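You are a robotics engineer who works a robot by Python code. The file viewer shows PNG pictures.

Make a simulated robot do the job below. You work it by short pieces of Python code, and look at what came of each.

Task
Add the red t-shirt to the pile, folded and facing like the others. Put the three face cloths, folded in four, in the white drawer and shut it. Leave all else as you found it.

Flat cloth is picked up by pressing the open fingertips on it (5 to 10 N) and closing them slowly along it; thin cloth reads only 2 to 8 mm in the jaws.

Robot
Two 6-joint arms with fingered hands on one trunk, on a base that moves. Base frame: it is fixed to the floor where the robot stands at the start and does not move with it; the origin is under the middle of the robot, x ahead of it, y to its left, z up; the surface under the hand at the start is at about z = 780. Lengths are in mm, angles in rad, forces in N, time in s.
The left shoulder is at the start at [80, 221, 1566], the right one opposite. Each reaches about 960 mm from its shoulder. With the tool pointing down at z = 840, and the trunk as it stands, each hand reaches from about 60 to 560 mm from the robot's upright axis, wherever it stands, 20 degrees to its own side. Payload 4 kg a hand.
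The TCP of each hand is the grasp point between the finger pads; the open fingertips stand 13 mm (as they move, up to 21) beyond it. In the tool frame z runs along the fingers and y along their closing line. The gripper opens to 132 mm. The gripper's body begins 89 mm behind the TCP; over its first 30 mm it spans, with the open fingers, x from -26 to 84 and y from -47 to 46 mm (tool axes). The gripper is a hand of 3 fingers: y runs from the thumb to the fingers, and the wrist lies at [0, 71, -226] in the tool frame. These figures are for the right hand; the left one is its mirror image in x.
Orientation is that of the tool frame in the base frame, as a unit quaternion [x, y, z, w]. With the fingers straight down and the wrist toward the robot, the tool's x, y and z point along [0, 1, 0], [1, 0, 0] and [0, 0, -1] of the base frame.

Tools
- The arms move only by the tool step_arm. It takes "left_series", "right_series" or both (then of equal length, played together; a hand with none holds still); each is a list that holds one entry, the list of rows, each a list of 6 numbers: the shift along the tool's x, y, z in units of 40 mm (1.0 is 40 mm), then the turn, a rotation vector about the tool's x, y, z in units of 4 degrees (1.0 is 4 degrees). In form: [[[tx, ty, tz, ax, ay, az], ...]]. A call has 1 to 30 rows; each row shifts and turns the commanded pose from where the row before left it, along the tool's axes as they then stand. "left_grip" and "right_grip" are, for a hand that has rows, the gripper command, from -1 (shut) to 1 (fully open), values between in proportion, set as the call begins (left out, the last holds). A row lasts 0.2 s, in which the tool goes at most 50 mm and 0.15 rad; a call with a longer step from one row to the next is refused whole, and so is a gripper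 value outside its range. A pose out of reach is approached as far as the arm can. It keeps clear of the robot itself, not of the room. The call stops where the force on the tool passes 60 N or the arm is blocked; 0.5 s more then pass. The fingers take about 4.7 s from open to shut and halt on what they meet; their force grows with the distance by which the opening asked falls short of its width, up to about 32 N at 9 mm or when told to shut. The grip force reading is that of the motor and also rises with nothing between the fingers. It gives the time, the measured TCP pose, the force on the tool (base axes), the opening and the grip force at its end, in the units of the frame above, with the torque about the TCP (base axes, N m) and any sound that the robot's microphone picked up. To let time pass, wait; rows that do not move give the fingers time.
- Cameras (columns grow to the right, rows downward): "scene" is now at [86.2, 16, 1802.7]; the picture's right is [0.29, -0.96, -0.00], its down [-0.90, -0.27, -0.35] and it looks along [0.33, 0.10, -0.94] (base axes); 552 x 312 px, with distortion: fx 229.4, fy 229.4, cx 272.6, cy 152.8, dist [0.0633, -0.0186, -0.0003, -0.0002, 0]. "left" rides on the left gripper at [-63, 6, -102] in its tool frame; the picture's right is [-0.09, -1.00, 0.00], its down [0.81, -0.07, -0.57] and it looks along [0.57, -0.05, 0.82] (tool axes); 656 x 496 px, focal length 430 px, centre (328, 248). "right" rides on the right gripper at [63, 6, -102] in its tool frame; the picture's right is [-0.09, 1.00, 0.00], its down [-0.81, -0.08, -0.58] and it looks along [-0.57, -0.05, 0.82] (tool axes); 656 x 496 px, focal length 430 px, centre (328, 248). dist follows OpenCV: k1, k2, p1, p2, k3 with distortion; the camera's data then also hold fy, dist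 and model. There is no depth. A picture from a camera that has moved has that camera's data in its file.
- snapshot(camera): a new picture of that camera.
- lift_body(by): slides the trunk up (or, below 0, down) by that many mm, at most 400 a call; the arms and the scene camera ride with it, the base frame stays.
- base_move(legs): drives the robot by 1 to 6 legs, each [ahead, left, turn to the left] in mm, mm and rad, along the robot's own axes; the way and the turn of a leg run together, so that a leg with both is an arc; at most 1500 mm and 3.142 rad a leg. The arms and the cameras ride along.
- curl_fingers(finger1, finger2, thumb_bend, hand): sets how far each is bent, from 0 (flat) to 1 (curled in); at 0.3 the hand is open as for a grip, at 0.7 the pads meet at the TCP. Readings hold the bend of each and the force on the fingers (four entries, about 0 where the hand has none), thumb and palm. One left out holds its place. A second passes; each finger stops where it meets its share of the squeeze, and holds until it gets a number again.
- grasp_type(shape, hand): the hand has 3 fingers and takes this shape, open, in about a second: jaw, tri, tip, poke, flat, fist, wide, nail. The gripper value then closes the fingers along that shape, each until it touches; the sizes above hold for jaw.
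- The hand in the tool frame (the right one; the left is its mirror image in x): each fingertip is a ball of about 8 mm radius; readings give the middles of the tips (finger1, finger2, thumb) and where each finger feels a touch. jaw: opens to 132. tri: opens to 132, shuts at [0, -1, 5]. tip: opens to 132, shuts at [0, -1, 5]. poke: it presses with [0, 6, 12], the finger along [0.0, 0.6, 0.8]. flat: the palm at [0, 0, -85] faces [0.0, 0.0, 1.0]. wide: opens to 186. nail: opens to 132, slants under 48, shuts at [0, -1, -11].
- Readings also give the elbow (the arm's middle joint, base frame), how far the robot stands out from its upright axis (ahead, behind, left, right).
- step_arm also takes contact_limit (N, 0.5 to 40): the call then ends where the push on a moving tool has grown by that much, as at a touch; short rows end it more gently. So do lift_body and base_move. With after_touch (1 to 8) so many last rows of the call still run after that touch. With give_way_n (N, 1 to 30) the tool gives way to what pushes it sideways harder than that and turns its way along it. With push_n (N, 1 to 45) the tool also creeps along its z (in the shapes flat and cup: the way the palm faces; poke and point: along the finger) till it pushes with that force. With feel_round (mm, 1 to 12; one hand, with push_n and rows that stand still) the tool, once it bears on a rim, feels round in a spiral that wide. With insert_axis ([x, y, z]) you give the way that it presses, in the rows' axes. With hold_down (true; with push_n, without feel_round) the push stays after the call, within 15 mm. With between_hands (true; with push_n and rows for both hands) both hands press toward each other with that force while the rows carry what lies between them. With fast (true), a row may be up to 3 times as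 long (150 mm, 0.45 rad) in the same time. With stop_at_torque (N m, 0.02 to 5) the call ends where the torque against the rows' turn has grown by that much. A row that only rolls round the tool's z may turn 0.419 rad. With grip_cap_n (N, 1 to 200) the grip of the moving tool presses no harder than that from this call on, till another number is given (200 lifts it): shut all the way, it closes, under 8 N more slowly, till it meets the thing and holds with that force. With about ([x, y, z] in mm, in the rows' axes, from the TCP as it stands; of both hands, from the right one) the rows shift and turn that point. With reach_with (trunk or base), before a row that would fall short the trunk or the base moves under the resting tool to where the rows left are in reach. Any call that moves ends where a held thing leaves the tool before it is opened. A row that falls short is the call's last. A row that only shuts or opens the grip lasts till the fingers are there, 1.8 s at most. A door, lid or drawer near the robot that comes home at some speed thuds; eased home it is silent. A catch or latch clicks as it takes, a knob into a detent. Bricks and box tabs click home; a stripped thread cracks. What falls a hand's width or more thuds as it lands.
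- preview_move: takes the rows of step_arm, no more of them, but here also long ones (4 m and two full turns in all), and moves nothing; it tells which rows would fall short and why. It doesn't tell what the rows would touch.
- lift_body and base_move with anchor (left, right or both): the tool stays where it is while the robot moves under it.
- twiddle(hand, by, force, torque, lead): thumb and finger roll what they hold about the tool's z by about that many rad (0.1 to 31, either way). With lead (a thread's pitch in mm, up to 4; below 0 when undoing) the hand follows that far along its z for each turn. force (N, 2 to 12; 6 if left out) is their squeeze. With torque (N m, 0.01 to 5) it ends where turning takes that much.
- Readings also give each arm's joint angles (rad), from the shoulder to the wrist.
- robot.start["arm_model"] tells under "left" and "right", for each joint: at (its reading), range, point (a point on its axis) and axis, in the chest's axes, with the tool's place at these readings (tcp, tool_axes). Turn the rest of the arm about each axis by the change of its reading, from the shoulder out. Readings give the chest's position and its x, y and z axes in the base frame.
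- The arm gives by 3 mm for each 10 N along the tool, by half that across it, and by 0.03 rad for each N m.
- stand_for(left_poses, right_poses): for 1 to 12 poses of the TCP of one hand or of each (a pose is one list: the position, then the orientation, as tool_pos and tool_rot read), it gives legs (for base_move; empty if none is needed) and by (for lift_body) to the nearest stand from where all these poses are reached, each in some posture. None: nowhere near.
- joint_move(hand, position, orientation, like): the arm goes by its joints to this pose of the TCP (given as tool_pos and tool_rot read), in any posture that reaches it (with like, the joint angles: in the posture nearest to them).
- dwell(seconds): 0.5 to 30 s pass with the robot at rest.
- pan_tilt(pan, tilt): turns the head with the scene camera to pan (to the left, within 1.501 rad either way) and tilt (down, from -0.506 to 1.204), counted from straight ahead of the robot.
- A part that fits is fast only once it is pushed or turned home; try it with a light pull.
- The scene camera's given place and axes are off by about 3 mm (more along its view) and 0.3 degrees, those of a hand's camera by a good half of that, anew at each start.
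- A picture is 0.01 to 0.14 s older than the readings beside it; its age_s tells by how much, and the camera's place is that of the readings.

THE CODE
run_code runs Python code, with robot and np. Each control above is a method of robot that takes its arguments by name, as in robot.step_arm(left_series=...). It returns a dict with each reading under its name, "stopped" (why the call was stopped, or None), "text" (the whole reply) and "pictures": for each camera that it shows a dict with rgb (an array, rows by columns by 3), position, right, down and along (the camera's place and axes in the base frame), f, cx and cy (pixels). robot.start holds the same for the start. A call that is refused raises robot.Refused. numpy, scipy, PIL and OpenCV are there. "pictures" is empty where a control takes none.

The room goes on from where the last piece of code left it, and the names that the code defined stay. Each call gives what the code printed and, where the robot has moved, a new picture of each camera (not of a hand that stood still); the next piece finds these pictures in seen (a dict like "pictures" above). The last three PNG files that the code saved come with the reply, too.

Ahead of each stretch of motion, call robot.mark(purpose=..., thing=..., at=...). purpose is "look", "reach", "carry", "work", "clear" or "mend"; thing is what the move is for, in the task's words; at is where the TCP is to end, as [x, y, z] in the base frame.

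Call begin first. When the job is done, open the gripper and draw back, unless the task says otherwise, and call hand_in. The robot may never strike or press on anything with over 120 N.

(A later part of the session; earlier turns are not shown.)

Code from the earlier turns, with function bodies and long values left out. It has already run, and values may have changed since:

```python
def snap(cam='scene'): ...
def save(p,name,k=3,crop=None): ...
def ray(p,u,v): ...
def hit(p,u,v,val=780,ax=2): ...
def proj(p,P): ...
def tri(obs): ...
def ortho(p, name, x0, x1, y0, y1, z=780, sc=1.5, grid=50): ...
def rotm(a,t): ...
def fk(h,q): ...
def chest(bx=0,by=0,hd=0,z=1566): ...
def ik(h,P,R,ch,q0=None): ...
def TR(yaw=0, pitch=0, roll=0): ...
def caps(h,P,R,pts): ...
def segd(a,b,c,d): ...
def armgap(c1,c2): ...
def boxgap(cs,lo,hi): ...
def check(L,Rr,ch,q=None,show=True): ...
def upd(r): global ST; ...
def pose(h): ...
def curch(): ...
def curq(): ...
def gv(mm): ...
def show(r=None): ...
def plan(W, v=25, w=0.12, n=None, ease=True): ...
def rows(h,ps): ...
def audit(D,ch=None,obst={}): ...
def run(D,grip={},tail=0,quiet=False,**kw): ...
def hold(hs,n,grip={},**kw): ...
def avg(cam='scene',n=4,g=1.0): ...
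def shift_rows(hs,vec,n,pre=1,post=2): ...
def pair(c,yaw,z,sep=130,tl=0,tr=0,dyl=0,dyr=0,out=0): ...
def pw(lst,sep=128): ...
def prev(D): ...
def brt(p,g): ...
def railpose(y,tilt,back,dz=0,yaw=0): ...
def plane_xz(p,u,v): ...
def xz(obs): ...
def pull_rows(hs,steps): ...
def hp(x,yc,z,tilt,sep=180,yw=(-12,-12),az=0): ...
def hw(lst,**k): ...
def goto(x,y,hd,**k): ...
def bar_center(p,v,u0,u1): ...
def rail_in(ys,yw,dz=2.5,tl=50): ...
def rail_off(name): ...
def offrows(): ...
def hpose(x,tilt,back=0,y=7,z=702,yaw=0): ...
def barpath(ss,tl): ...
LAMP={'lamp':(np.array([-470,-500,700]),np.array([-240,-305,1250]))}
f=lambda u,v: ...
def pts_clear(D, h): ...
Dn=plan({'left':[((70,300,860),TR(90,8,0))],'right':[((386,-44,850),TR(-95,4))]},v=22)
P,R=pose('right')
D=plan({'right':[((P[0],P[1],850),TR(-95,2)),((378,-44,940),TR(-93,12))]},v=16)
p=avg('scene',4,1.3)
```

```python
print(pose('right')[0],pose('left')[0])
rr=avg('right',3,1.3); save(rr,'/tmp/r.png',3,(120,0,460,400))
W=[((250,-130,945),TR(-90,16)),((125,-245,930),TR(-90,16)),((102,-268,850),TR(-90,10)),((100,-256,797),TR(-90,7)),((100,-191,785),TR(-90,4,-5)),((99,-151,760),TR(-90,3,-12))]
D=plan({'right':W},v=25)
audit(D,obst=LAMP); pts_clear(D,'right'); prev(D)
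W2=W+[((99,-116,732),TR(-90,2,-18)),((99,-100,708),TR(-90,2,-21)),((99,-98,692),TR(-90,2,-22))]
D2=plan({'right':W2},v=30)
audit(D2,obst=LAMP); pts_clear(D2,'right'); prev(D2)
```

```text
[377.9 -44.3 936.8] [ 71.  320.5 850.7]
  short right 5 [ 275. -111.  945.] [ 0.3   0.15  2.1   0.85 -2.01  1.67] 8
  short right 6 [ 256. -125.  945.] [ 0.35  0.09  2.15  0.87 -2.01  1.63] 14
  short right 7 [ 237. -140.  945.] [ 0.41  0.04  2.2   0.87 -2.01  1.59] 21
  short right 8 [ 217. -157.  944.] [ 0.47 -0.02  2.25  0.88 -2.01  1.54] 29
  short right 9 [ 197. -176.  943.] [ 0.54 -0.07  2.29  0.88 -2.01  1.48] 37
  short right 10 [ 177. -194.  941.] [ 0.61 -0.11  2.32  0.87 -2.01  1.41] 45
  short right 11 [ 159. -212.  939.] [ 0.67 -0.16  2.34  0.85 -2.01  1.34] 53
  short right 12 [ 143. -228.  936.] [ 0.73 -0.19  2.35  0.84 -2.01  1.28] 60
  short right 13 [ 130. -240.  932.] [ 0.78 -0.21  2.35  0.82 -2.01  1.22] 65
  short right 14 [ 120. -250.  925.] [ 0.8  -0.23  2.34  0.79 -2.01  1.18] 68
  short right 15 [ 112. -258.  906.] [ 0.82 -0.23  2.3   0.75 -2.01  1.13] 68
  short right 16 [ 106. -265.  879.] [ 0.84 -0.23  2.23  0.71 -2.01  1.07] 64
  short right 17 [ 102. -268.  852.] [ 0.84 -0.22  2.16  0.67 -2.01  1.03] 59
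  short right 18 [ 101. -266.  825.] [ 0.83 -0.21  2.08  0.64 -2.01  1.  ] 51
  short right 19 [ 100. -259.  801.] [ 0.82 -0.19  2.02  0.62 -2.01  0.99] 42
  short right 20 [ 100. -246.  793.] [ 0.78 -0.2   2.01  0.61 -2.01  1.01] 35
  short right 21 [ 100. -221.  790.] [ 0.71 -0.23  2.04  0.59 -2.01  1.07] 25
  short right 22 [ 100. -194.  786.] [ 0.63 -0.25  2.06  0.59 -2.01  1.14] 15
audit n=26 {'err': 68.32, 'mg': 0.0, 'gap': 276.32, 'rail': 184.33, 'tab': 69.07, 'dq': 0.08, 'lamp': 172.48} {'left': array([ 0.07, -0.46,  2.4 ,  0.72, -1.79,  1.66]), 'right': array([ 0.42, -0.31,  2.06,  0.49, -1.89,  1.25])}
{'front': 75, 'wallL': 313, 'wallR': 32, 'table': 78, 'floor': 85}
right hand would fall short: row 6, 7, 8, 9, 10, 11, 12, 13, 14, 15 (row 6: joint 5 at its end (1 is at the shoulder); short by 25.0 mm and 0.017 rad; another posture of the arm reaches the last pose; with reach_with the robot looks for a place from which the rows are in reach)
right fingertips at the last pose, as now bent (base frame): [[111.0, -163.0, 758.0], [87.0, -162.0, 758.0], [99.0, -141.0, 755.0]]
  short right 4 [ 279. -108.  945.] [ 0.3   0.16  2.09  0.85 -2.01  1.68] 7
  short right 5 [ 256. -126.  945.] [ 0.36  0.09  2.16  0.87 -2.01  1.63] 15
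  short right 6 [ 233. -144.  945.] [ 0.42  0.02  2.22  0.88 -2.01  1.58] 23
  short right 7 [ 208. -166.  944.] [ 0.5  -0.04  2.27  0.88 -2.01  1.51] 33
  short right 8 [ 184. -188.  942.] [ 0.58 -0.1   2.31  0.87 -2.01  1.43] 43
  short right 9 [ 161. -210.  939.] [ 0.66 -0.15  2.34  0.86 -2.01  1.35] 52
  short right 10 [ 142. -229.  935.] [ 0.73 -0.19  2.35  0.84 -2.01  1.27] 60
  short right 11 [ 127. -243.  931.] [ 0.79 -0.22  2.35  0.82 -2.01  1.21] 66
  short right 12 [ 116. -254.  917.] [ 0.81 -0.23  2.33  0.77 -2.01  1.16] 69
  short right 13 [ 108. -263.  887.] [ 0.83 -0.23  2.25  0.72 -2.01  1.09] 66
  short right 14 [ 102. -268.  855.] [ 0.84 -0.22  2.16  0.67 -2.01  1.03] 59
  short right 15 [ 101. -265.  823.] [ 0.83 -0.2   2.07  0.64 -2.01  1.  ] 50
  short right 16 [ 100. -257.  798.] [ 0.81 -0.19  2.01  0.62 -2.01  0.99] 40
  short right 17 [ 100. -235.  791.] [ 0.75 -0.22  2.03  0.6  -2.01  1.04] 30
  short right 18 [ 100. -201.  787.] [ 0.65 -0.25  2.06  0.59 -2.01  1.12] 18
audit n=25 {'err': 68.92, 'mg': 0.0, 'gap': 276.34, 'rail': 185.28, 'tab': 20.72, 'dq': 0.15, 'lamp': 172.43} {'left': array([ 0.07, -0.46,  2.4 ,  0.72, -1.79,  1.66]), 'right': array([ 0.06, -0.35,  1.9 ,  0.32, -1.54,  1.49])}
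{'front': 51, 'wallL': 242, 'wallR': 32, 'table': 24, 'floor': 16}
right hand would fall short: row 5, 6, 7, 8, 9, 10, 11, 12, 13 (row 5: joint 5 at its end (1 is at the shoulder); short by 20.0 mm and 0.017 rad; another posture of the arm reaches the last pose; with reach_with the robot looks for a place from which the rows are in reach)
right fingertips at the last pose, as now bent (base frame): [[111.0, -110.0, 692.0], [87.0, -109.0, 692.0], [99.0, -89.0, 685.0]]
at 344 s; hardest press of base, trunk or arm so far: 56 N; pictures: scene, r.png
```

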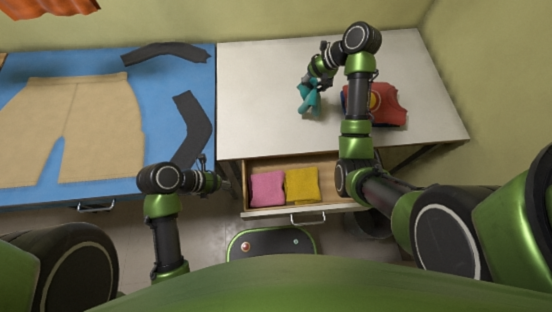

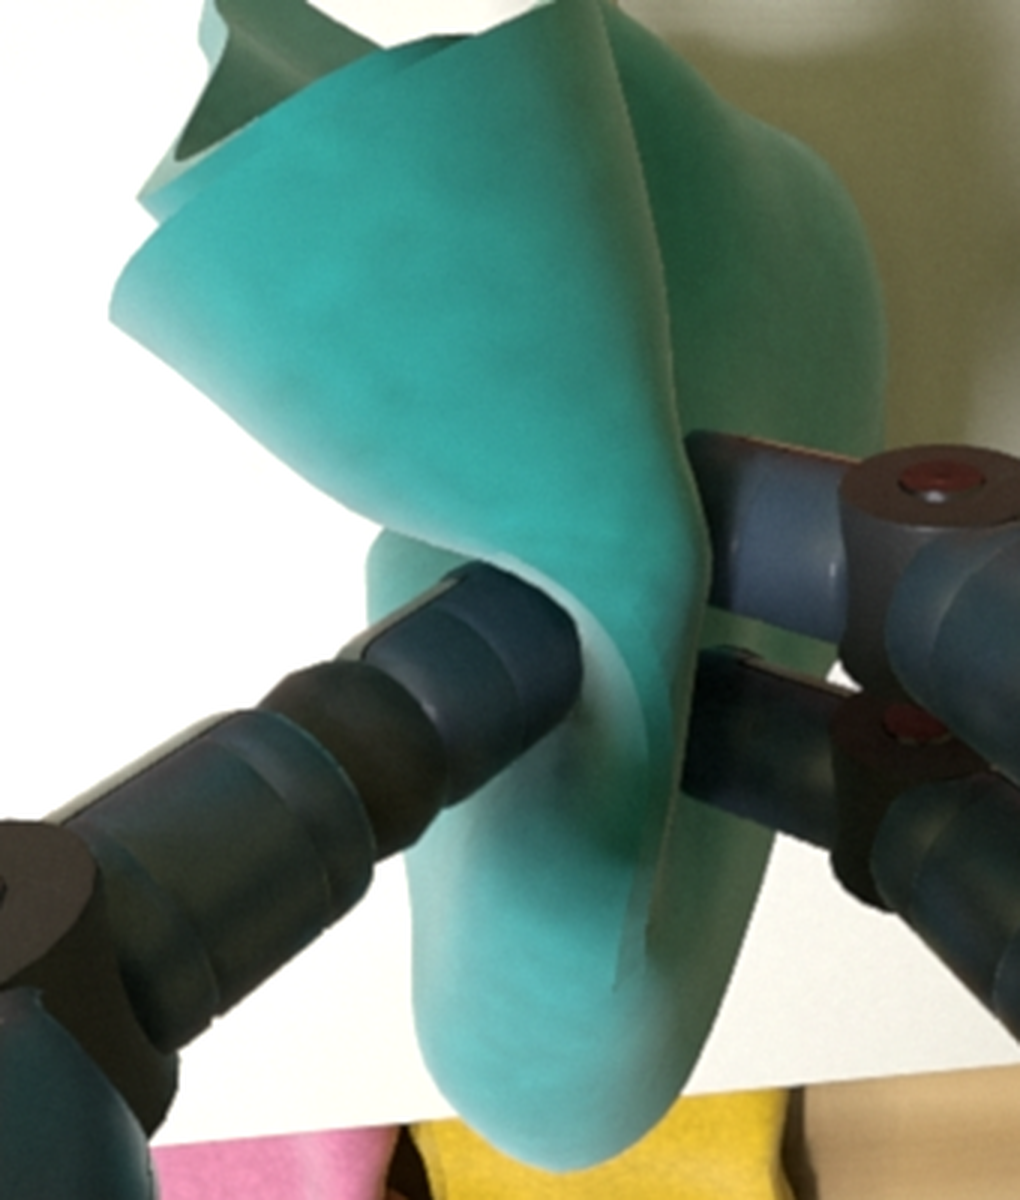

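```python
import io,contextlib
def q_audit(D,**k):
    with contextlib.redirect_stdout(io.StringIO()): return audit(D,obst=LAMP,**k)
for yaw in (-90,):
  for pit,rol in ((16,-15),(16,-22),(12,-25),(20,-20),(10,-30),(22,-12)):
    W=[((250,-110,945),TR(yaw,pit+4,rol*.7)),((130,-215,930),TR(yaw,pit+8,rol)),((102,-262,850),TR(yaw,pit,rol)),((100,-254,800),TR(yaw,pit*.6,rol)),((100,-191,785),TR(yaw,5,min(-16,rol*.8))),((99,-151,760),TR(yaw,3,-18))]
    D=plan({'right':W},v=25)
    a=q_audit(D); print(yaw,pit,rol,{k:round(float(v),2) for k,v in a.items()})
print(curch())
```

```text
-90 16 -15 {'err': 26.25, 'mg': 0.0, 'gap': 261.93, 'rail': 184.96, 'tab': 68.51, 'dq': 0.1, 'lamp': 177.47}
-90 16 -22 {'err': 13.94, 'mg': 0.0, 'gap': 262.98, 'rail': 184.92, 'tab': 68.51, 'dq': 0.1, 'lamp': 183.1}
-90 12 -25 {'err': 16.88, 'mg': 0.0, 'gap': 269.5, 'rail': 184.7, 'tab': 68.51, 'dq': 0.09, 'lamp': 187.95}
-90 20 -20 {'err': 11.44, 'mg': 0.0, 'gap': 256.79, 'rail': 185.14, 'tab': 68.51, 'dq': 0.11, 'lamp': 175.93}
-90 10 -30 {'err': 18.92, 'mg': 0.0, 'gap': 273.31, 'rail': 184.57, 'tab': 68.51, 'dq': 0.09, 'lamp': 186.83}
-90 22 -12 {'err': 22.62, 'mg': 0.0, 'gap': 254.26, 'rail': 185.29, 'tab': 68.51, 'dq': 0.13, 'lamp': 166.51}
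(array([-234.4,  154.5, 1339.1]), array([[ 1.0e+00, -5.1e-03,  1.6e-03],
       [ 5.1e-03,  1.0e+00, -1.0e-04],
       [-1.6e-03,  1.0e-04,  1.0e+00]]))
at 344 s; hardest press of base, trunk or arm so far: 56 N; pictures: none, as the robot has not moved
```

```python
c0=curch()
def q_audit2(D,dz=0,dy=0,dx=0):
    ch=(c0[0]+np.array([dx,dy,dz]),c0[1])
    return q_audit(D,ch=ch)
for dz,dy in ((0,0),(50,0),(90,0),(130,0),(0,-55),(60,-55)):
  for pit,rol in ((16,-15),(18,-22),(24,-22)):
    W=[((260,-105,945),TR(-90,pit+4,rol*.7)),((150,-185,925),TR(-90,pit+10,rol)),((105,-258,855),TR(-90,pit,rol)),((100,-254,800),TR(-90,pit*.6,rol)),((100,-191,785),TR(-90,5,min(-16,rol*.8))),((99,-151,760),TR(-90,3,-18)),((99,-116,732),TR(-90,2,-20)),((99,-98,692),TR(-90,2,-22))]
    D=plan({'right':W},v=30)
    a=q_audit2(D,dz,dy); print(dz,dy,pit,rol,{k:round(float(v),2) for k,v in a.items()})
```

```text
0 0 16 -15 {'err': 20.89, 'mg': 0.0, 'gap': 266.04, 'rail': 185.56, 'tab': 20.72, 'dq': 0.12, 'lamp': 178.27}
0 0 18 -22 {'err': 4.86, 'mg': 0.0, 'gap': 263.99, 'rail': 185.65, 'tab': 20.72, 'dq': 0.13, 'lamp': 178.27}
0 0 24 -22 {'err': 0.0, 'mg': 0.02, 'gap': 249.96, 'rail': 186.07, 'tab': 20.72, 'dq': 0.16, 'lamp': 174.57}
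50 0 16 -15 {'err': 1.74, 'mg': 0.0, 'gap': 268.71, 'rail': 185.56, 'tab': 20.72, 'dq': 0.14, 'lamp': 176.67}
50 0 18 -22 {'err': 0.0, 'mg': 0.11, 'gap': 254.49, 'rail': 185.65, 'tab': 20.72, 'dq': 0.14, 'lamp': 178.28}
50 0 24 -22 {'err': 0.0, 'mg': 0.16, 'gap': 236.27, 'rail': 186.07, 'tab': 20.72, 'dq': 0.16, 'lamp': 174.48}
90 0 16 -15 {'err': 0.0, 'mg': 0.09, 'gap': 259.74, 'rail': 185.56, 'tab': 20.72, 'dq': 0.25, 'lamp': 176.65}
90 0 18 -22 {'err': 0.0, 'mg': 0.22, 'gap': 247.4, 'rail': 185.65, 'tab': 20.72, 'dq': 0.25, 'lamp': 178.29}
90 0 24 -22 {'err': 0.0, 'mg': 0.27, 'gap': 230.33, 'rail': 186.07, 'tab': 20.72, 'dq': 0.25, 'lamp': 174.47}
130 0 16 -15 {'err': 0.0, 'mg': 0.19, 'gap': 254.54, 'rail': 185.56, 'tab': 20.72, 'dq': 0.37, 'lamp': 176.65}
130 0 18 -22 {'err': 0.0, 'mg': 0.33, 'gap': 243.97, 'rail': 185.65, 'tab': 20.72, 'dq': 0.37, 'lamp': 178.99}
130 0 24 -22 {'err': 0.0, 'mg': 0.37, 'gap': 228.16, 'rail': 186.07, 'tab': 20.72, 'dq': 0.37, 'lamp': 174.48}
0 -55 16 -15 {'err': 6.74, 'mg': 0.0, 'gap': 225.37, 'rail': 185.56, 'tab': 20.72, 'dq': 0.26, 'lamp': 104.16}
0 -55 18 -22 {'err': 0.0, 'mg': 0.04, 'gap': 219.18, 'rail': 185.65, 'tab': 20.72, 'dq': 0.26, 'lamp': 104.16}
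0 -55 24 -22 {'err': 0.0, 'mg': 0.03, 'gap': 200.19, 'rail': 186.07, 'tab': 20.72, 'dq': 0.26, 'lamp': 104.16}
60 -55 16 -15 {'err': 0.0, 'mg': 0.12, 'gap': 215.81, 'rail': 185.56, 'tab': 20.72, 'dq': 0.31, 'lamp': 106.43}
60 -55 18 -22 {'err': 0.0, 'mg': 0.18, 'gap': 207.41, 'rail': 185.65, 'tab': 20.72, 'dq': 0.31, 'lamp': 106.43}
60 -55 24 -22 {'err': 0.0, 'mg': 0.17, 'gap': 189.5, 'rail': 186.07, 'tab': 20.72, 'dq': 0.31, 'lamp': 106.43}
at 344 s; hardest press of base, trunk or arm so far: 56 N; pictures: none, as the robot has not moved
```

```python
robot.mark(purpose='carry',thing='teal face cloth',at=[99,-98,692])
r=upd(robot.lift_body(by=60)); show(r)
pit,rol=17,-20
W=[((260,-110,960),TR(-90,pit+3,rol*.7)),((150,-195,930),TR(-90,pit+8,rol)),((105,-262,855),TR(-90,pit,rol)),((100,-256,800),TR(-90,pit*.6,rol)),((100,-191,785),TR(-90,5,-16)),((99,-151,760),TR(-90,3,-17))]
D=plan({'right':W},v=25)
audit(D,obst=LAMP); pts_clear(D,'right'); assert prev(D); r=run(D)
p=avg('scene',3,1.5); save(p,'/tmp/s.png',6,(240,120,410,240))
```

```text
t 345.1 stopped: None base [-235.1, 154.3, 0.011] chest z 1399.3
  l [70.5, 320.6, 910.3] [0.002, 0.998, 0.002, 0.069] F [0.0, 0.8, -0.3] gap 40.1 gf 0.2 ff [0.0, 0.0, 0.0, 0.1, 0.0, 0.0] tips [[-11.5, 28.3, 6.0], [11.7, 27.6, 5.2], [0.1, -29.1, 4.1]]
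  r [377.9, -44.5, 995.9] [0.994, -0.027, 0.104, -0.003] F [-0.3, 0.5, -0.6] gap 7.9 gf 31.5 ff [0.0, 0.1, 0.0, 0.0, 0.0, 0.1] tips [[12.1, 9.4, 5.2], [-11.6, 8.6, 3.6], [-0.4, -11.8, 2.9]]
   ['hardest press of base, trunk or arm so far: 56 N', 'stops so far: 2']
audit n=25 {'err': 0.0, 'mg': 0.08, 'gap': 262.85, 'rail': 149.16, 'tab': 68.62, 'dq': 0.1, 'lamp': 180.05} {'left': array([ 0.07, -0.46,  2.4 ,  0.72, -1.79,  1.66]), 'right': array([ 0.35, -0.32,  1.9 ,  0.39, -1.67,  1.22])}
{'front': 75, 'wallL': 308, 'wallR': 32, 'table': 76, 'floor': 84}
every row is in reach
right fingertips at the last pose, as now bent (base frame): [[111.0, -163.0, 760.0], [87.0, -162.0, 759.0], [99.0, -141.0, 755.0]]
t 351.1 stopped: None base [-235.1, 154.3, 0.011] chest z 1399.2
  l [70.6, 320.6, 910.6] [0.002, 0.998, 0.002, 0.069] F [-0.2, 1.0, -0.2] gap 40.1 gf 0.1 ff [0.1, 0.1, 0.0, 0.1, 0.0, 0.1] tips [[-11.5, 28.3, 6.0], [11.7, 27.6, 5.2], [0.1, -29.1, 4.1]]
  r [98.2, -151.9, 761.7] [0.989, 0.007, 0.025, 0.147] F [-1.4, -0.9, 0.4] gap 8.3 gf 32.4 ff [0.0, 0.1, 0.1, 0.0, 0.0, 0.0] tips [[12.1, 9.4, 5.2], [-11.9, 8.8, 5.3], [-0.1, -10.9, 2.4]]
   ["right joints allow a turn about the tool's z of: [0.349, -0.524]", 'hardest press of base, trunk or arm so far: 56 N', 'stops so far: 2']
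at 352 s; hardest press of base, trunk or arm so far: 56 N; pictures: scene, right, left, s.png
```

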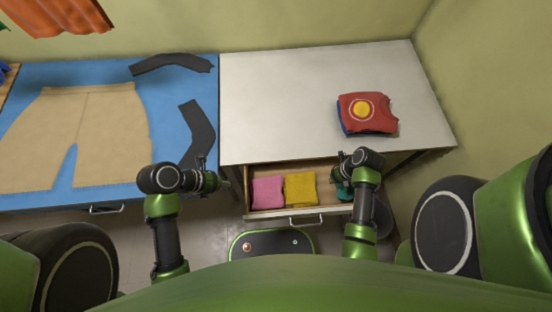

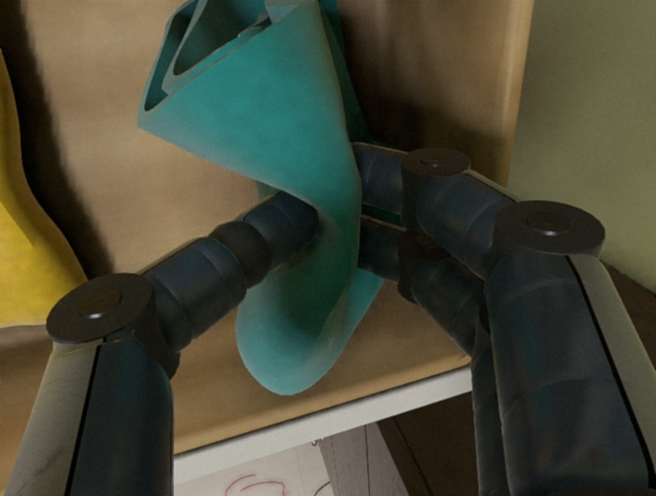

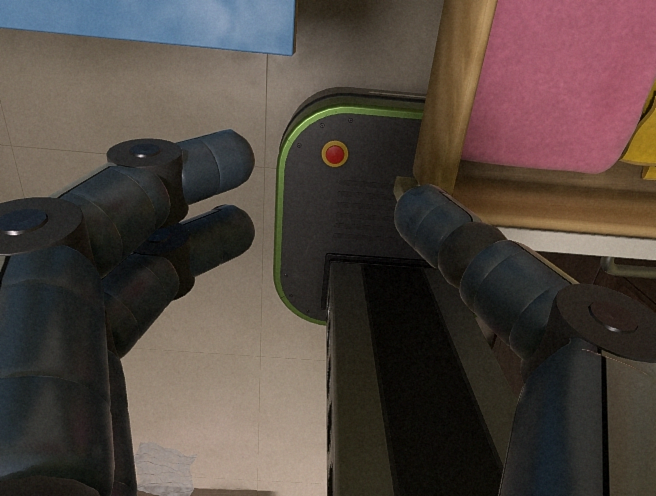

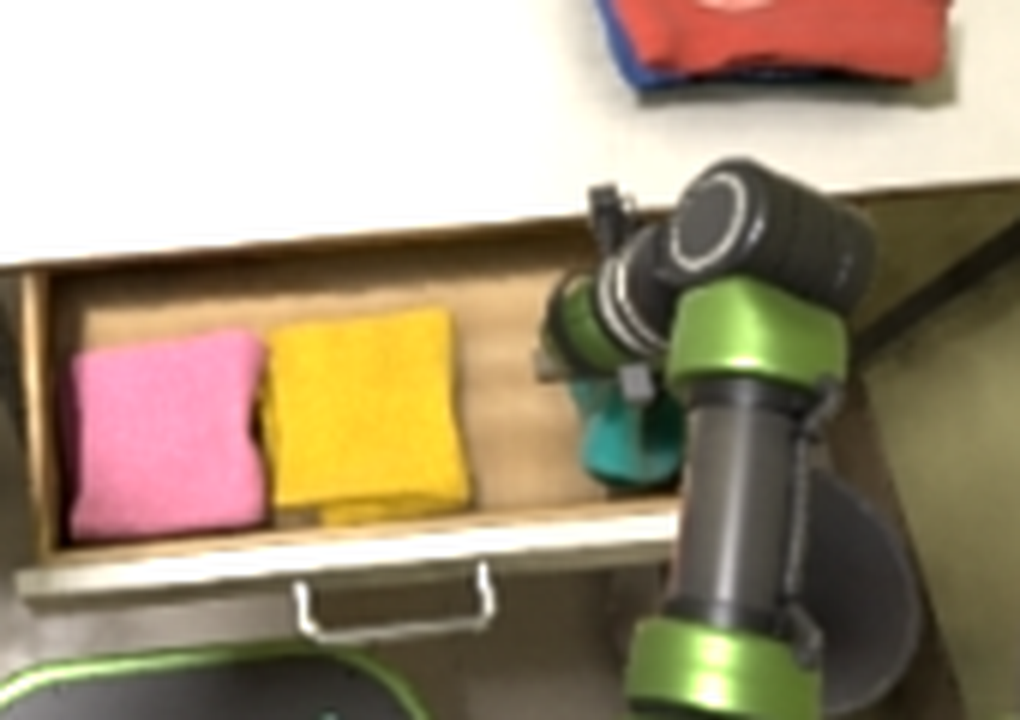

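```python
rr=avg('right',4,1.9); save(rr,'/tmp/r.png',3,(110,0,480,410))
print(rr['position'])
for uv in ((340,5),(368,135),(380,280),(258,185),(140,128),(165,20),(285,392),(520,130),(470,360)):
    print(uv,[np.round(hit(rr,*uv,z)).astype(int) if False else None for z in ()],end=' ')
    d=np.array(rr['along'])+np.array(rr['right'])*(uv[0]-rr['cx'])/rr['f']+np.array(rr['down'])*(uv[1]-rr['cy'])/rr['f']
    print([ (np.array(rr['position'])+d*(z-rr['position'][2])/d[2]).round().astype(int).tolist() for z in (668,700,740)])
p=avg('scene',6,1.8); save(p,'/tmp/s.png',14,(315,160,385,215))
```

```text
[ 156.5 -126.5  863.5]
(340, 5) [] [[146, -189, 668], [148, -179, 700], [150, -166, 740]]
(368, 135) [] [[90, -199, 668], [101, -187, 700], [114, -172, 740]]
(380, 280) [] [[0, -203, 668], [25, -191, 700], [58, -175, 740]]
(258, 185) [] [[75, -142, 668], [88, -139, 700], [105, -136, 740]]
(140, 128) [] [[110, -98, 668], [118, -102, 700], [127, -108, 740]]
(165, 20) [] [[148, -119, 668], [150, -120, 700], [151, -121, 740]]
(285, 392) [] [[-72, -134, 668], [-35, -133, 700], [12, -131, 740]]
(520, 130) [] [[77, -287, 668], [90, -261, 700], [106, -228, 740]]
(470, 360) [] [[-96, -274, 668], [-55, -250, 700], [-3, -220, 740]]
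at 352 s; hardest press of base, trunk or arm so far: 56 N; pictures: r.png, s.png
```

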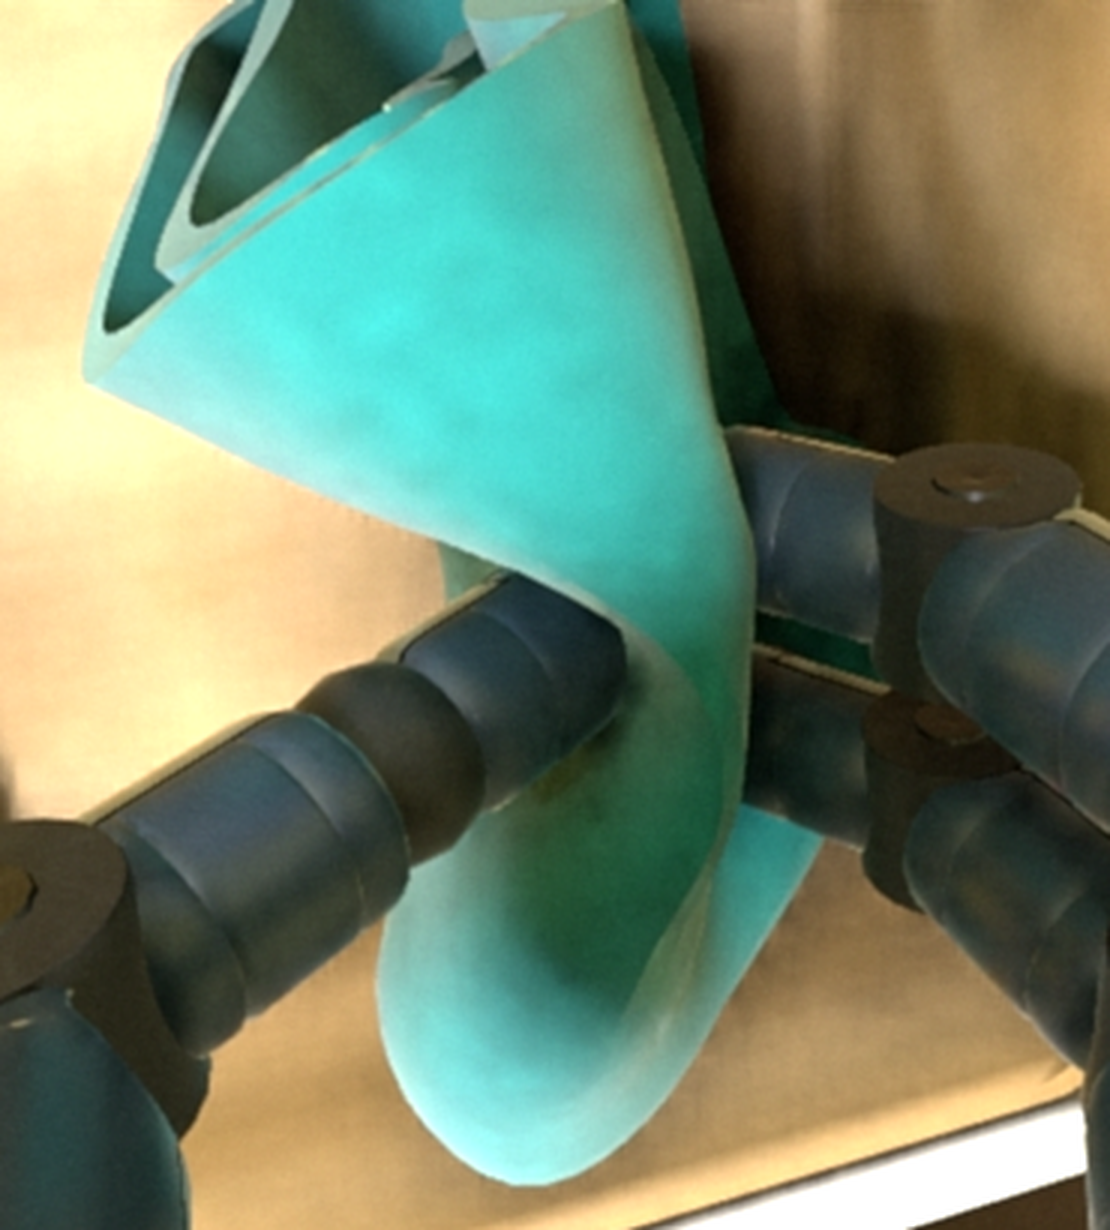

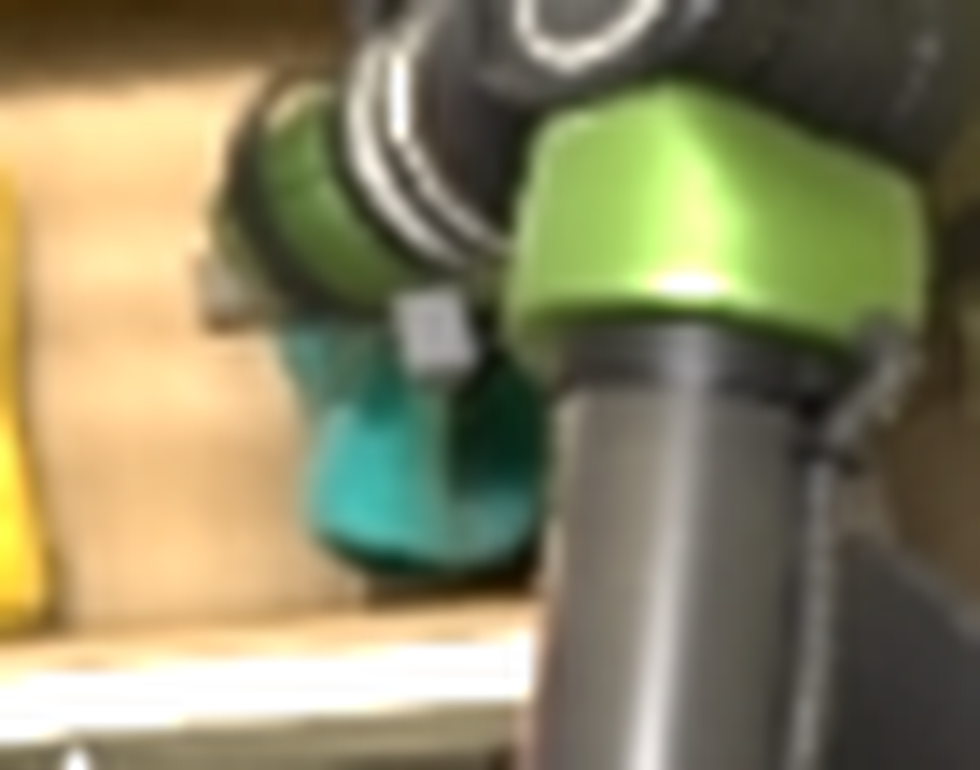

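```python
W=[((99,-122,748),TR(-90,2,-19)),((99,-100,722),TR(-90,2,-21)),((99,-93,703),TR(-90,2,-22)),((99,-92,692),TR(-90,2,-22))]
D=plan({'right':W},v=11)
audit(D,obst=LAMP); pts_clear(D,'right'); assert prev(D); r=run(D,contact_limit=8)
rr=avg('right',3,1.7); save(rr,'/tmp/r.png',1.6)
p=avg('scene',4,1.6); save(p,'/tmp/s.png',7,(240,140,390,230))
```

```text
audit n=11 {'err': 0.0, 'mg': 0.17, 'gap': 279.0, 'rail': 459.62, 'tab': 20.72, 'dq': 0.05, 'lamp': 176.6} {'left': array([ 0.07, -0.46,  2.4 ,  0.72, -1.79,  1.66]), 'right': array([ 0.03, -0.31,  1.69,  0.32, -1.37,  1.46])}
{'front': 51, 'wallL': 236, 'wallR': 49, 'table': 24, 'floor': 16}
every row is in reach
right fingertips at the last pose, as now bent (base frame): [[112.0, -103.0, 691.0], [88.0, -102.0, 690.0], [100.0, -83.0, 685.0]]
t 356.2 stopped: None base [-235.1, 154.3, 0.011] chest z 1399.2
  l [70.4, 320.7, 910.6] [0.002, 0.998, 0.002, 0.069] F [0.0, 0.9, -0.2] gap 40.1 gf 0.1 ff [0.1, 0.0, 0.1, 0.0, 0.0, 0.1] tips [[-11.5, 28.3, 6.0], [11.7, 27.6, 5.2], [0.1, -29.1, 4.1]]
  r [99.6, -91.3, 691.9] [0.982, 0.001, 0.016, 0.189] F [-1.6, -0.5, 2.7] gap 8.5 gf 32.0 ff [0.0, 0.0, 0.0, 0.1, 0.0, 0.0] tips [[12.0, 11.8, 5.0], [-11.9, 9.2, 5.3], [-0.3, -10.0, 2.0]]
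   ["right joints allow a turn about the tool's z of: [1.047, -1.222]", 'hardest press of base, trunk or arm so far: 56 N', 'stops so far: 2']
at 356 s; hardest press of base, trunk or arm so far: 56 N; pictures: scene, right, r.png, s.png
```

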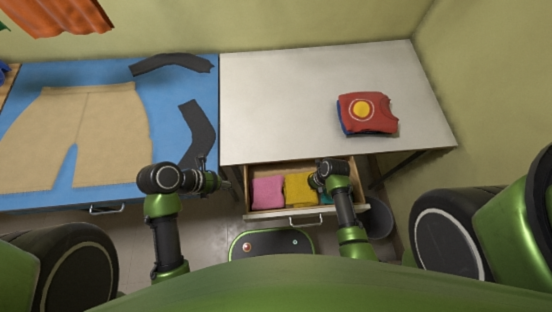

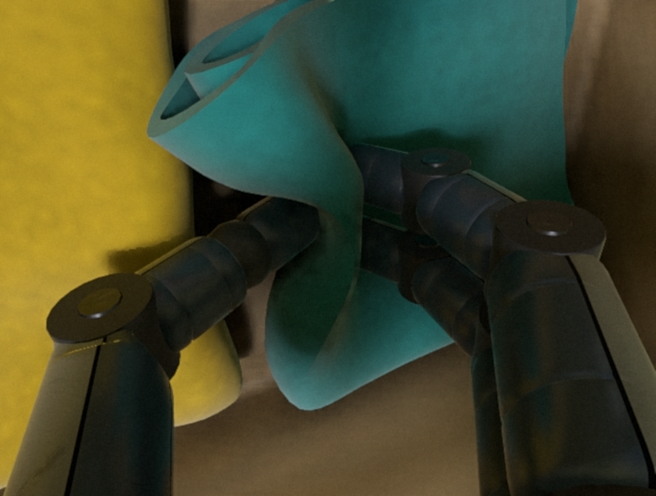

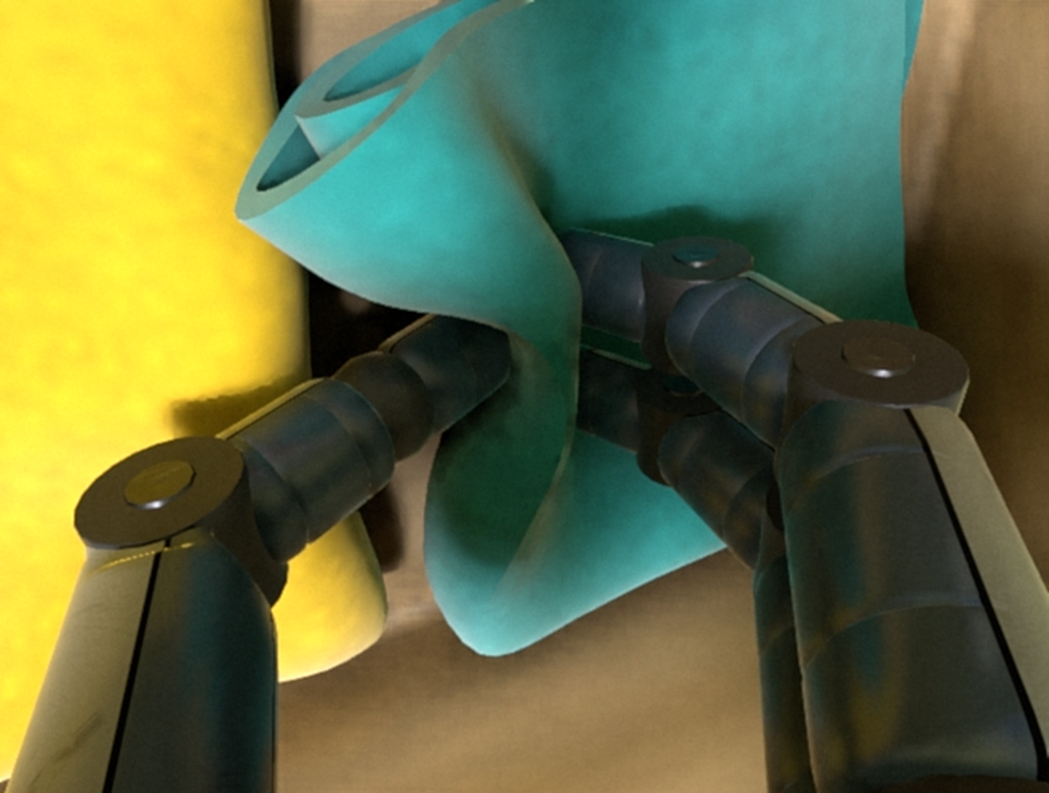

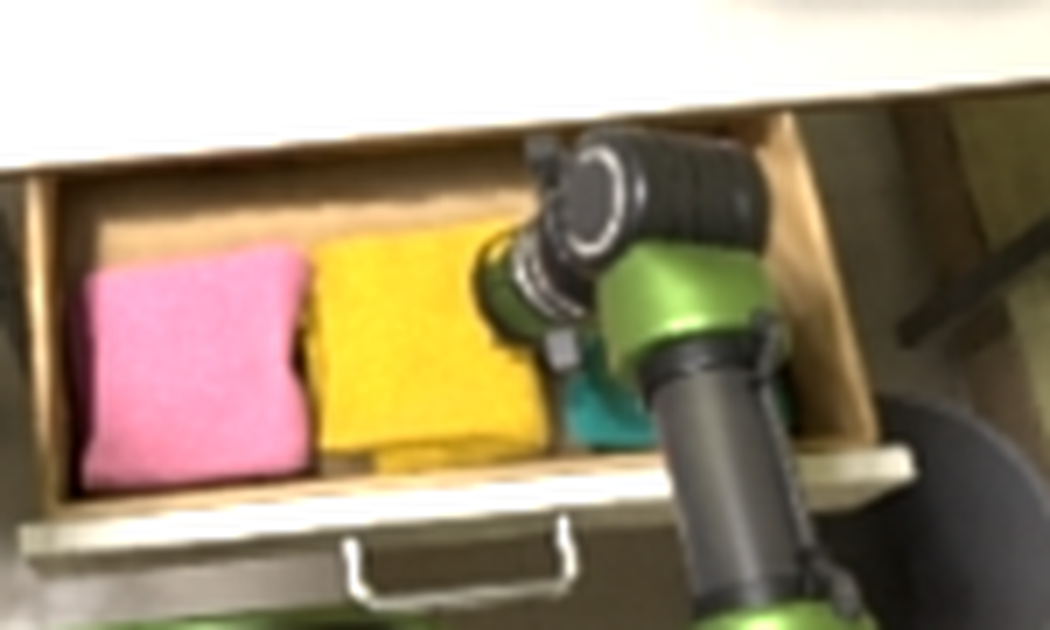

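```python
robot.mark(purpose='clear',thing='teal face cloth',at=[95,-110,820])
D=plan({'right':[((99,-88,697),TR(-90,2,-22)),((98,-83,707),TR(-90,2,-22))]},n=7,ease=False)
assert prev(D); r=run(D,{'right':40},quiet=True)
D=plan({'right':[((96,-81,742),TR(-90,3,-19)),((105,-105,830),TR(-90,8,-12))]},v=16)
audit(D,obst=LAMP); pts_clear(D,'right'); assert prev(D); r=run(D)
rr=avg('right',3,1.6); save(rr,'/tmp/r.png',1.6)
p=avg('scene',4,1.6); save(p,'/tmp/s.png',7,(240,140,390,230))
```

```text
every row is in reach
right fingertips at the last pose, as now bent (base frame): [[111.0, -96.0, 706.0], [87.0, -95.0, 705.0], [98.0, -75.0, 701.0]]
audit n=10 {'err': 0.0, 'mg': 0.17, 'gap': 276.64, 'rail': 450.4, 'tab': 32.13, 'dq': 0.06, 'lamp': 174.01} {'left': array([ 0.07, -0.46,  2.4 ,  0.72, -1.79,  1.66]), 'right': array([ 0.27, -0.38,  2.14,  0.51, -1.75,  1.34])}
{'front': 59, 'wallL': 228, 'wallR': 87, 'table': 35, 'floor': 36}
every row is in reach
right fingertips at the last pose, as now bent (base frame): [[117.0, -134.0, 832.0], [93.0, -134.0, 829.0], [105.0, -77.0, 820.0]]
t 360.5 stopped: None base [-235.1, 154.3, 0.011] chest z 1399.2
  l [70.5, 320.6, 910.6] [0.002, 0.998, 0.002, 0.069] F [-0.1, 0.8, -0.4] gap 40.1 gf 0.0 ff [0.0, 0.1, 0.0, 0.1, 0.0, 0.0] tips [[-11.5, 28.3, 6.0], [11.7, 27.6, 5.2], [0.1, -29.1, 4.1]]
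  r [104.8, -104.9, 830.3] [0.992, 0.006, 0.071, 0.103] F [-1.2, 0.5, 0.3] gap 41.2 gf 0.0 ff [0.0, 0.0, 0.0, 0.0, 0.0, 0.1] tips [[11.9, 27.8, 5.3], [-12.2, 28.5, 5.6], [0.1, -30.3, 3.5]]
   ["right joints allow a turn about the tool's z of: [0.175, -0.349]", 'hardest press of base, trunk or arm so far: 56 N', 'stops so far: 2']
at 361 s; hardest press of base, trunk or arm so far: 56 N; pictures: scene, right, r.png, s.png
```

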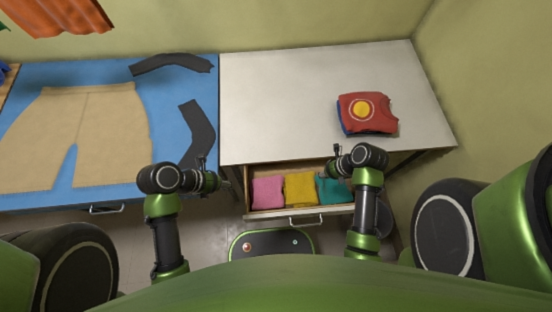

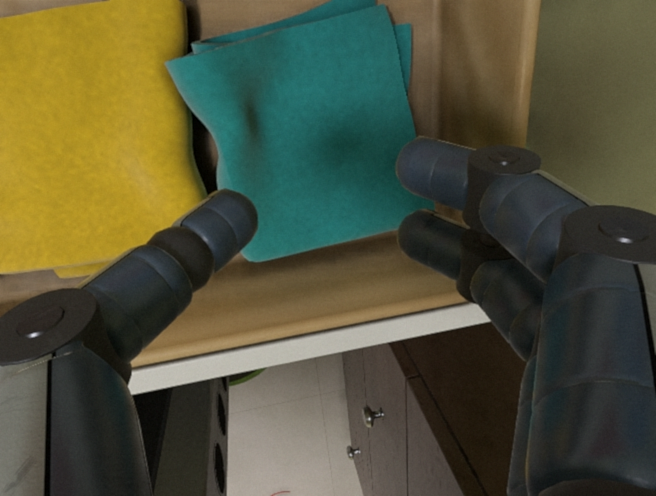

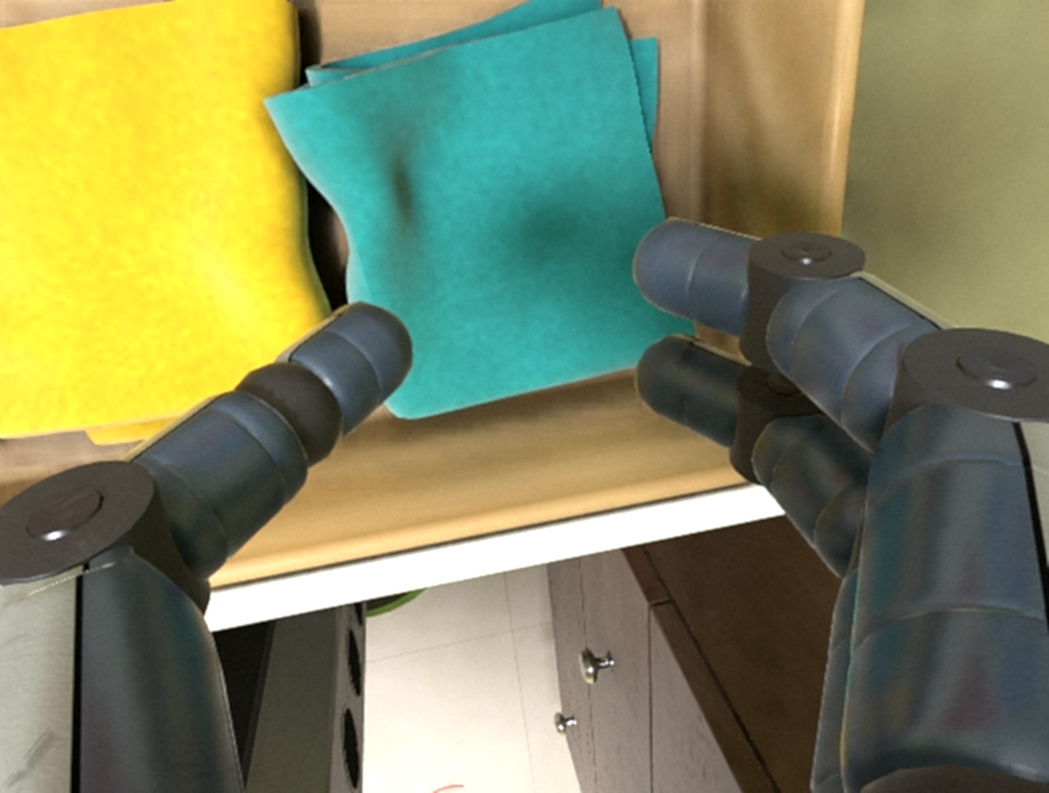

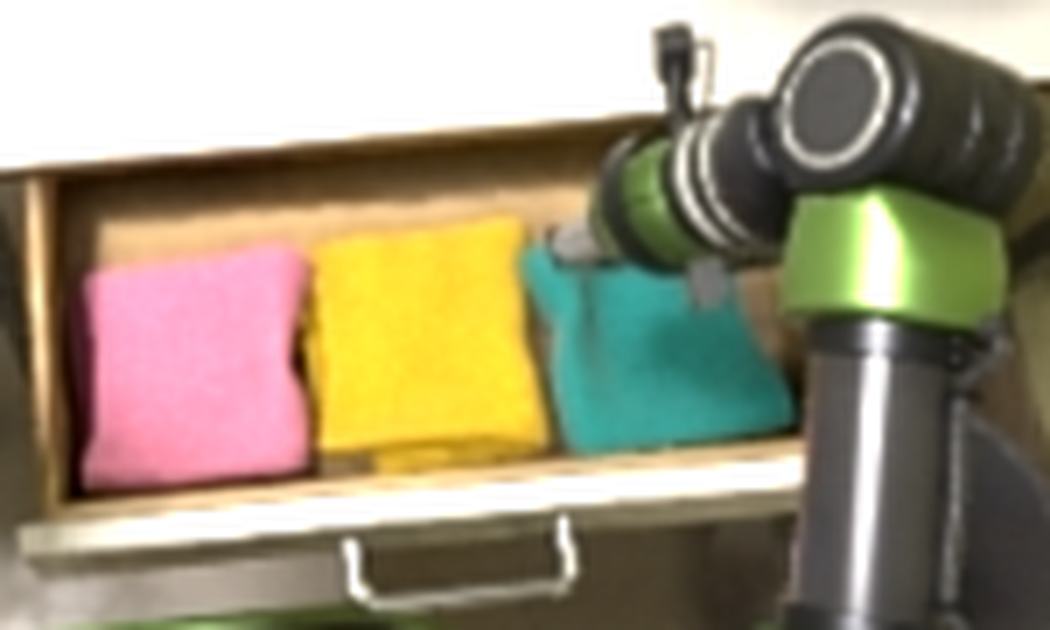

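```python
ortho(rr,'/tmp/o1.png',-10,210,-240,60,z=674,sc=3)
def pushW(h,y,p0,p1,rol,z0=722,z1=700):
    yaw=-90 if h=='right' else 90
    app=[((20,y,815),TR(yaw,p0,rol)),((-40,y,785),TR(yaw,p0,rol)),((-48,y,z0+3),TR(yaw,p0,rol))]
    push=[((-25,y,z0),TR(yaw,p0,rol)),((90,y,(z0+z1)/2),TR(yaw,(p0+p1)/2,rol*.5)),((200,y,z1),TR(yaw,p1,0))]
    return app,push
for h,y,p0,p1,rol in (('right',-95,15,50,-10),('right',-95,25,50,-10),('right',-95,15,50,-20),('right',-95,30,50,0),('left',110,15,50,0),('left',110,25,50,-10)):
    a,b=pushW(h,y,p0,p1,rol)
    D=plan({h:a+b},v=26)
    x=q_audit(D); print(h,y,p0,p1,rol,len(D[h]),{k:round(float(v),2) for k,v in x.items()})
    prev(D)
```

```text
right -95 15 50 -10 20 {'err': 0.0, 'mg': 0.17, 'gap': 127.43, 'rail': 460.11, 'tab': 3.96, 'dq': 0.16, 'lamp': 172.87}
right hand would fall short: row 2, 3, 4, 5, 6, 7, 8, 9 (row 2: the arm would meet the robot's body; short by 20.0 mm and 0.035 rad; another posture of the arm reaches the last pose; with reach_with the robot looks for a place from which the rows are in reach)
right fingertips at the last pose, as now bent (base frame): [[212.0, -124.0, 706.0], [196.0, -124.0, 687.0], [203.0, -66.0, 697.0]]
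right -95 25 50 -10 20 {'err': 0.0, 'mg': 0.17, 'gap': 65.02, 'rail': 460.11, 'tab': 3.96, 'dq': 0.26, 'lamp': 150.76}
right hand would fall short: row 2, 3, 4, 5, 6, 7, 8, 9 (row 2: the arm would meet the robot's body; short by 19.0 mm and 0.07 rad; another posture of the arm reaches the last pose; with reach_with the robot looks for a place from which the rows are in reach)
right fingertips at the last pose, as now bent (base frame): [[212.0, -124.0, 706.0], [196.0, -124.0, 687.0], [203.0, -66.0, 697.0]]
right -95 15 50 -20 20 {'err': 0.0, 'mg': 0.17, 'gap': 222.86, 'rail': 460.11, 'tab': 3.96, 'dq': 0.12, 'lamp': 189.04}
right hand would fall short: row 2, 3, 4, 5, 6, 7, 8, 9 (row 2: the arm would meet the robot's body; short by 9.0 mm and 0.017 rad; another posture of the arm reaches the last pose; with reach_with the robot looks for a place from which the rows are in reach)
right fingertips at the last pose, as now bent (base frame): [[212.0, -124.0, 705.0], [196.0, -124.0, 687.0], [203.0, -66.0, 697.0]]
right -95 30 50 0 21 {'err': 3.13, 'mg': 0.0, 'gap': 93.3, 'rail': 460.11, 'tab': 3.96, 'dq': 0.28, 'lamp': 110.34}
right hand would fall short: row 1, 2, 3, 4, 5, 6, 7, 8, 9, 10 (row 1: the arm would meet the robot's body; short by 4.0 mm and 0.017 rad; another posture of the arm reaches the last pose; with reach_with the robot looks for a place from which the rows are in reach)
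right fingertips at the last pose, as now bent (base frame): [[212.0, -124.0, 706.0], [196.0, -124.0, 687.0], [203.0, -66.0, 697.0]]
left 110 15 50 0 26 {'err': 0.0, 'mg': 0.17, 'gap': 110.5, 'rail': 451.38, 'tab': 3.96, 'dq': 0.18, 'lamp': 188.8}
every row is in reach
left fingertips at the last pose, as now bent (base frame): [[213.0, 137.0, 706.0], [197.0, 137.0, 689.0], [204.0, 80.0, 699.0]]
left 110 25 50 -10 26 {'err': 13.03, 'mg': 0.0, 'gap': 134.26, 'rail': 451.38, 'tab': 3.96, 'dq': 0.33, 'lamp': 188.8}
left hand would fall short: row 13, 14 (row 13: joint 6 at its end (1 is at the shoulder); short by 13.0 mm and 0.017 rad; another posture of the arm reaches the last pose; with reach_with the robot looks for a place from which the rows are in reach)
left fingertips at the last pose, as now bent (base frame): [[213.0, 137.0, 706.0], [197.0, 137.0, 689.0], [204.0, 80.0, 699.0]]
at 361 s; hardest press of base, trunk or arm so far: 56 N; pictures: scene, o1.png
```

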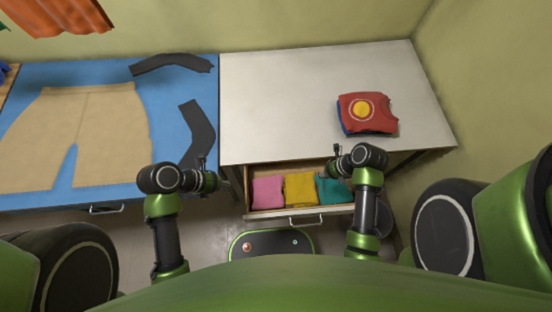

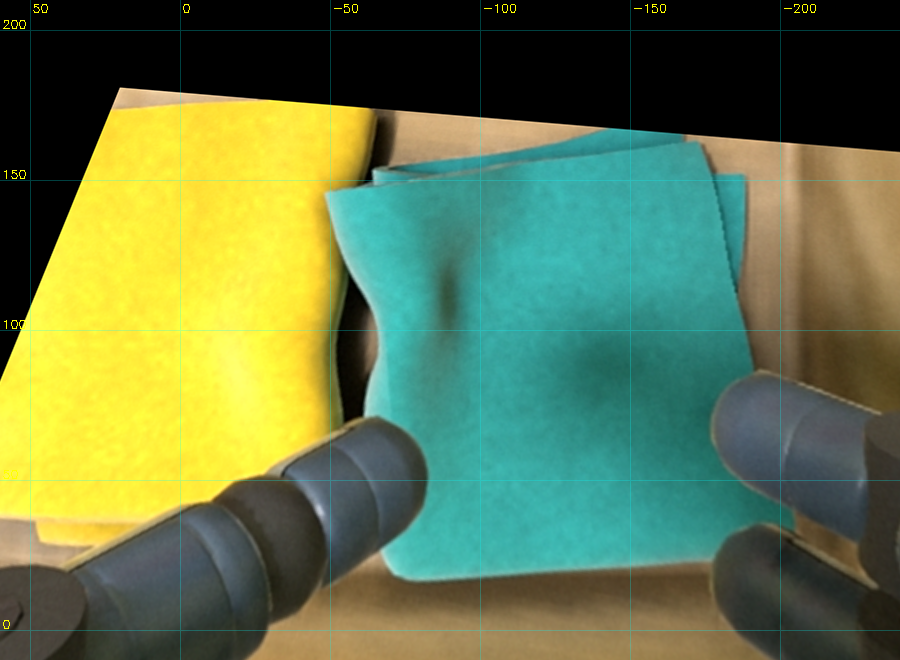

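```python
y=125
app=[((10,230,850),TR(90,10)),((-42,140,790),TR(90,13)),((-48,y,724),TR(90,14))]
rw=[((115,-140,865),TR(-90,16,-15)),((135,-175,900),TR(-90,22,-18)),((145,-195,915),TR(-90,25,-20))]
D=plan({'left':app,'right':rw},v=24)
audit(D,obst=LAMP); pts_clear(D,'left'); ok=prev(D)
Dall=plan({'left':app+[((-25,y,722),TR(90,15)),((90,y,717),TR(90,33)),((192,y,712),TR(90,50))]},v=26)
audit(Dall,obst=LAMP); pts_clear({'left':Dall['left'][-6:]},'left'); ok2=prev(Dall)
if ok and ok2:
    robot.mark(purpose='reach',thing='white drawer',at=[-48,y,724])
    r=run(D,{'left':20})
    p=avg('scene',4,1.5); save(p,'/tmp/s.png',6,(220,130,400,245))
```

```text
audit n=16 {'err': 0.0, 'mg': 0.17, 'gap': 141.71, 'rail': 408.51, 'tab': 109.61, 'dq': 0.15, 'lamp': 189.13} {'left': array([-1.27, -0.48,  1.84,  0.03, -0.64,  2.73]), 'right': array([ 0.55, -0.34,  2.31,  0.52, -1.84,  0.98])}
{'front': 20, 'wallL': 59, 'wallR': 282, 'table': 172, 'floor': 67}
right hand would fall short: row 3, 4, 5, 6 (row 3: the arm would meet the robot's body; short by 5.0 mm and 0.017 rad; another posture of the arm reaches the last pose; with reach_with the robot looks for a place from which the rows are in reach)
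left fingertips at the last pose, as now bent (base frame): [[-34.0, 152.0, 721.0], [-58.0, 152.0, 716.0], [-46.0, 95.0, 720.0]]
right fingertips at the last pose, as now bent (base frame): [[158.0, -222.0, 925.0], [136.0, -225.0, 915.0], [147.0, -168.0, 901.0]]
audit n=24 {'err': 0.0, 'mg': 0.17, 'gap': 141.69, 'rail': 451.38, 'tab': 11.96, 'dq': 0.17, 'lamp': 188.8} {'left': array([-0.8 , -0.22,  1.39,  0.3 , -0.12,  1.74]), 'right': array([ 0.27, -0.38,  2.14,  0.52, -1.75,  1.34])}
{'front': 19, 'wallL': 40, 'wallR': 276, 'table': 19, 'floor': 41}
every row is in reach
left fingertips at the last pose, as now bent (base frame): [[205.0, 152.0, 718.0], [189.0, 152.0, 701.0], [196.0, 95.0, 711.0]]
at 361 s; hardest press of base, trunk or arm so far: 56 N; pictures: scene
```

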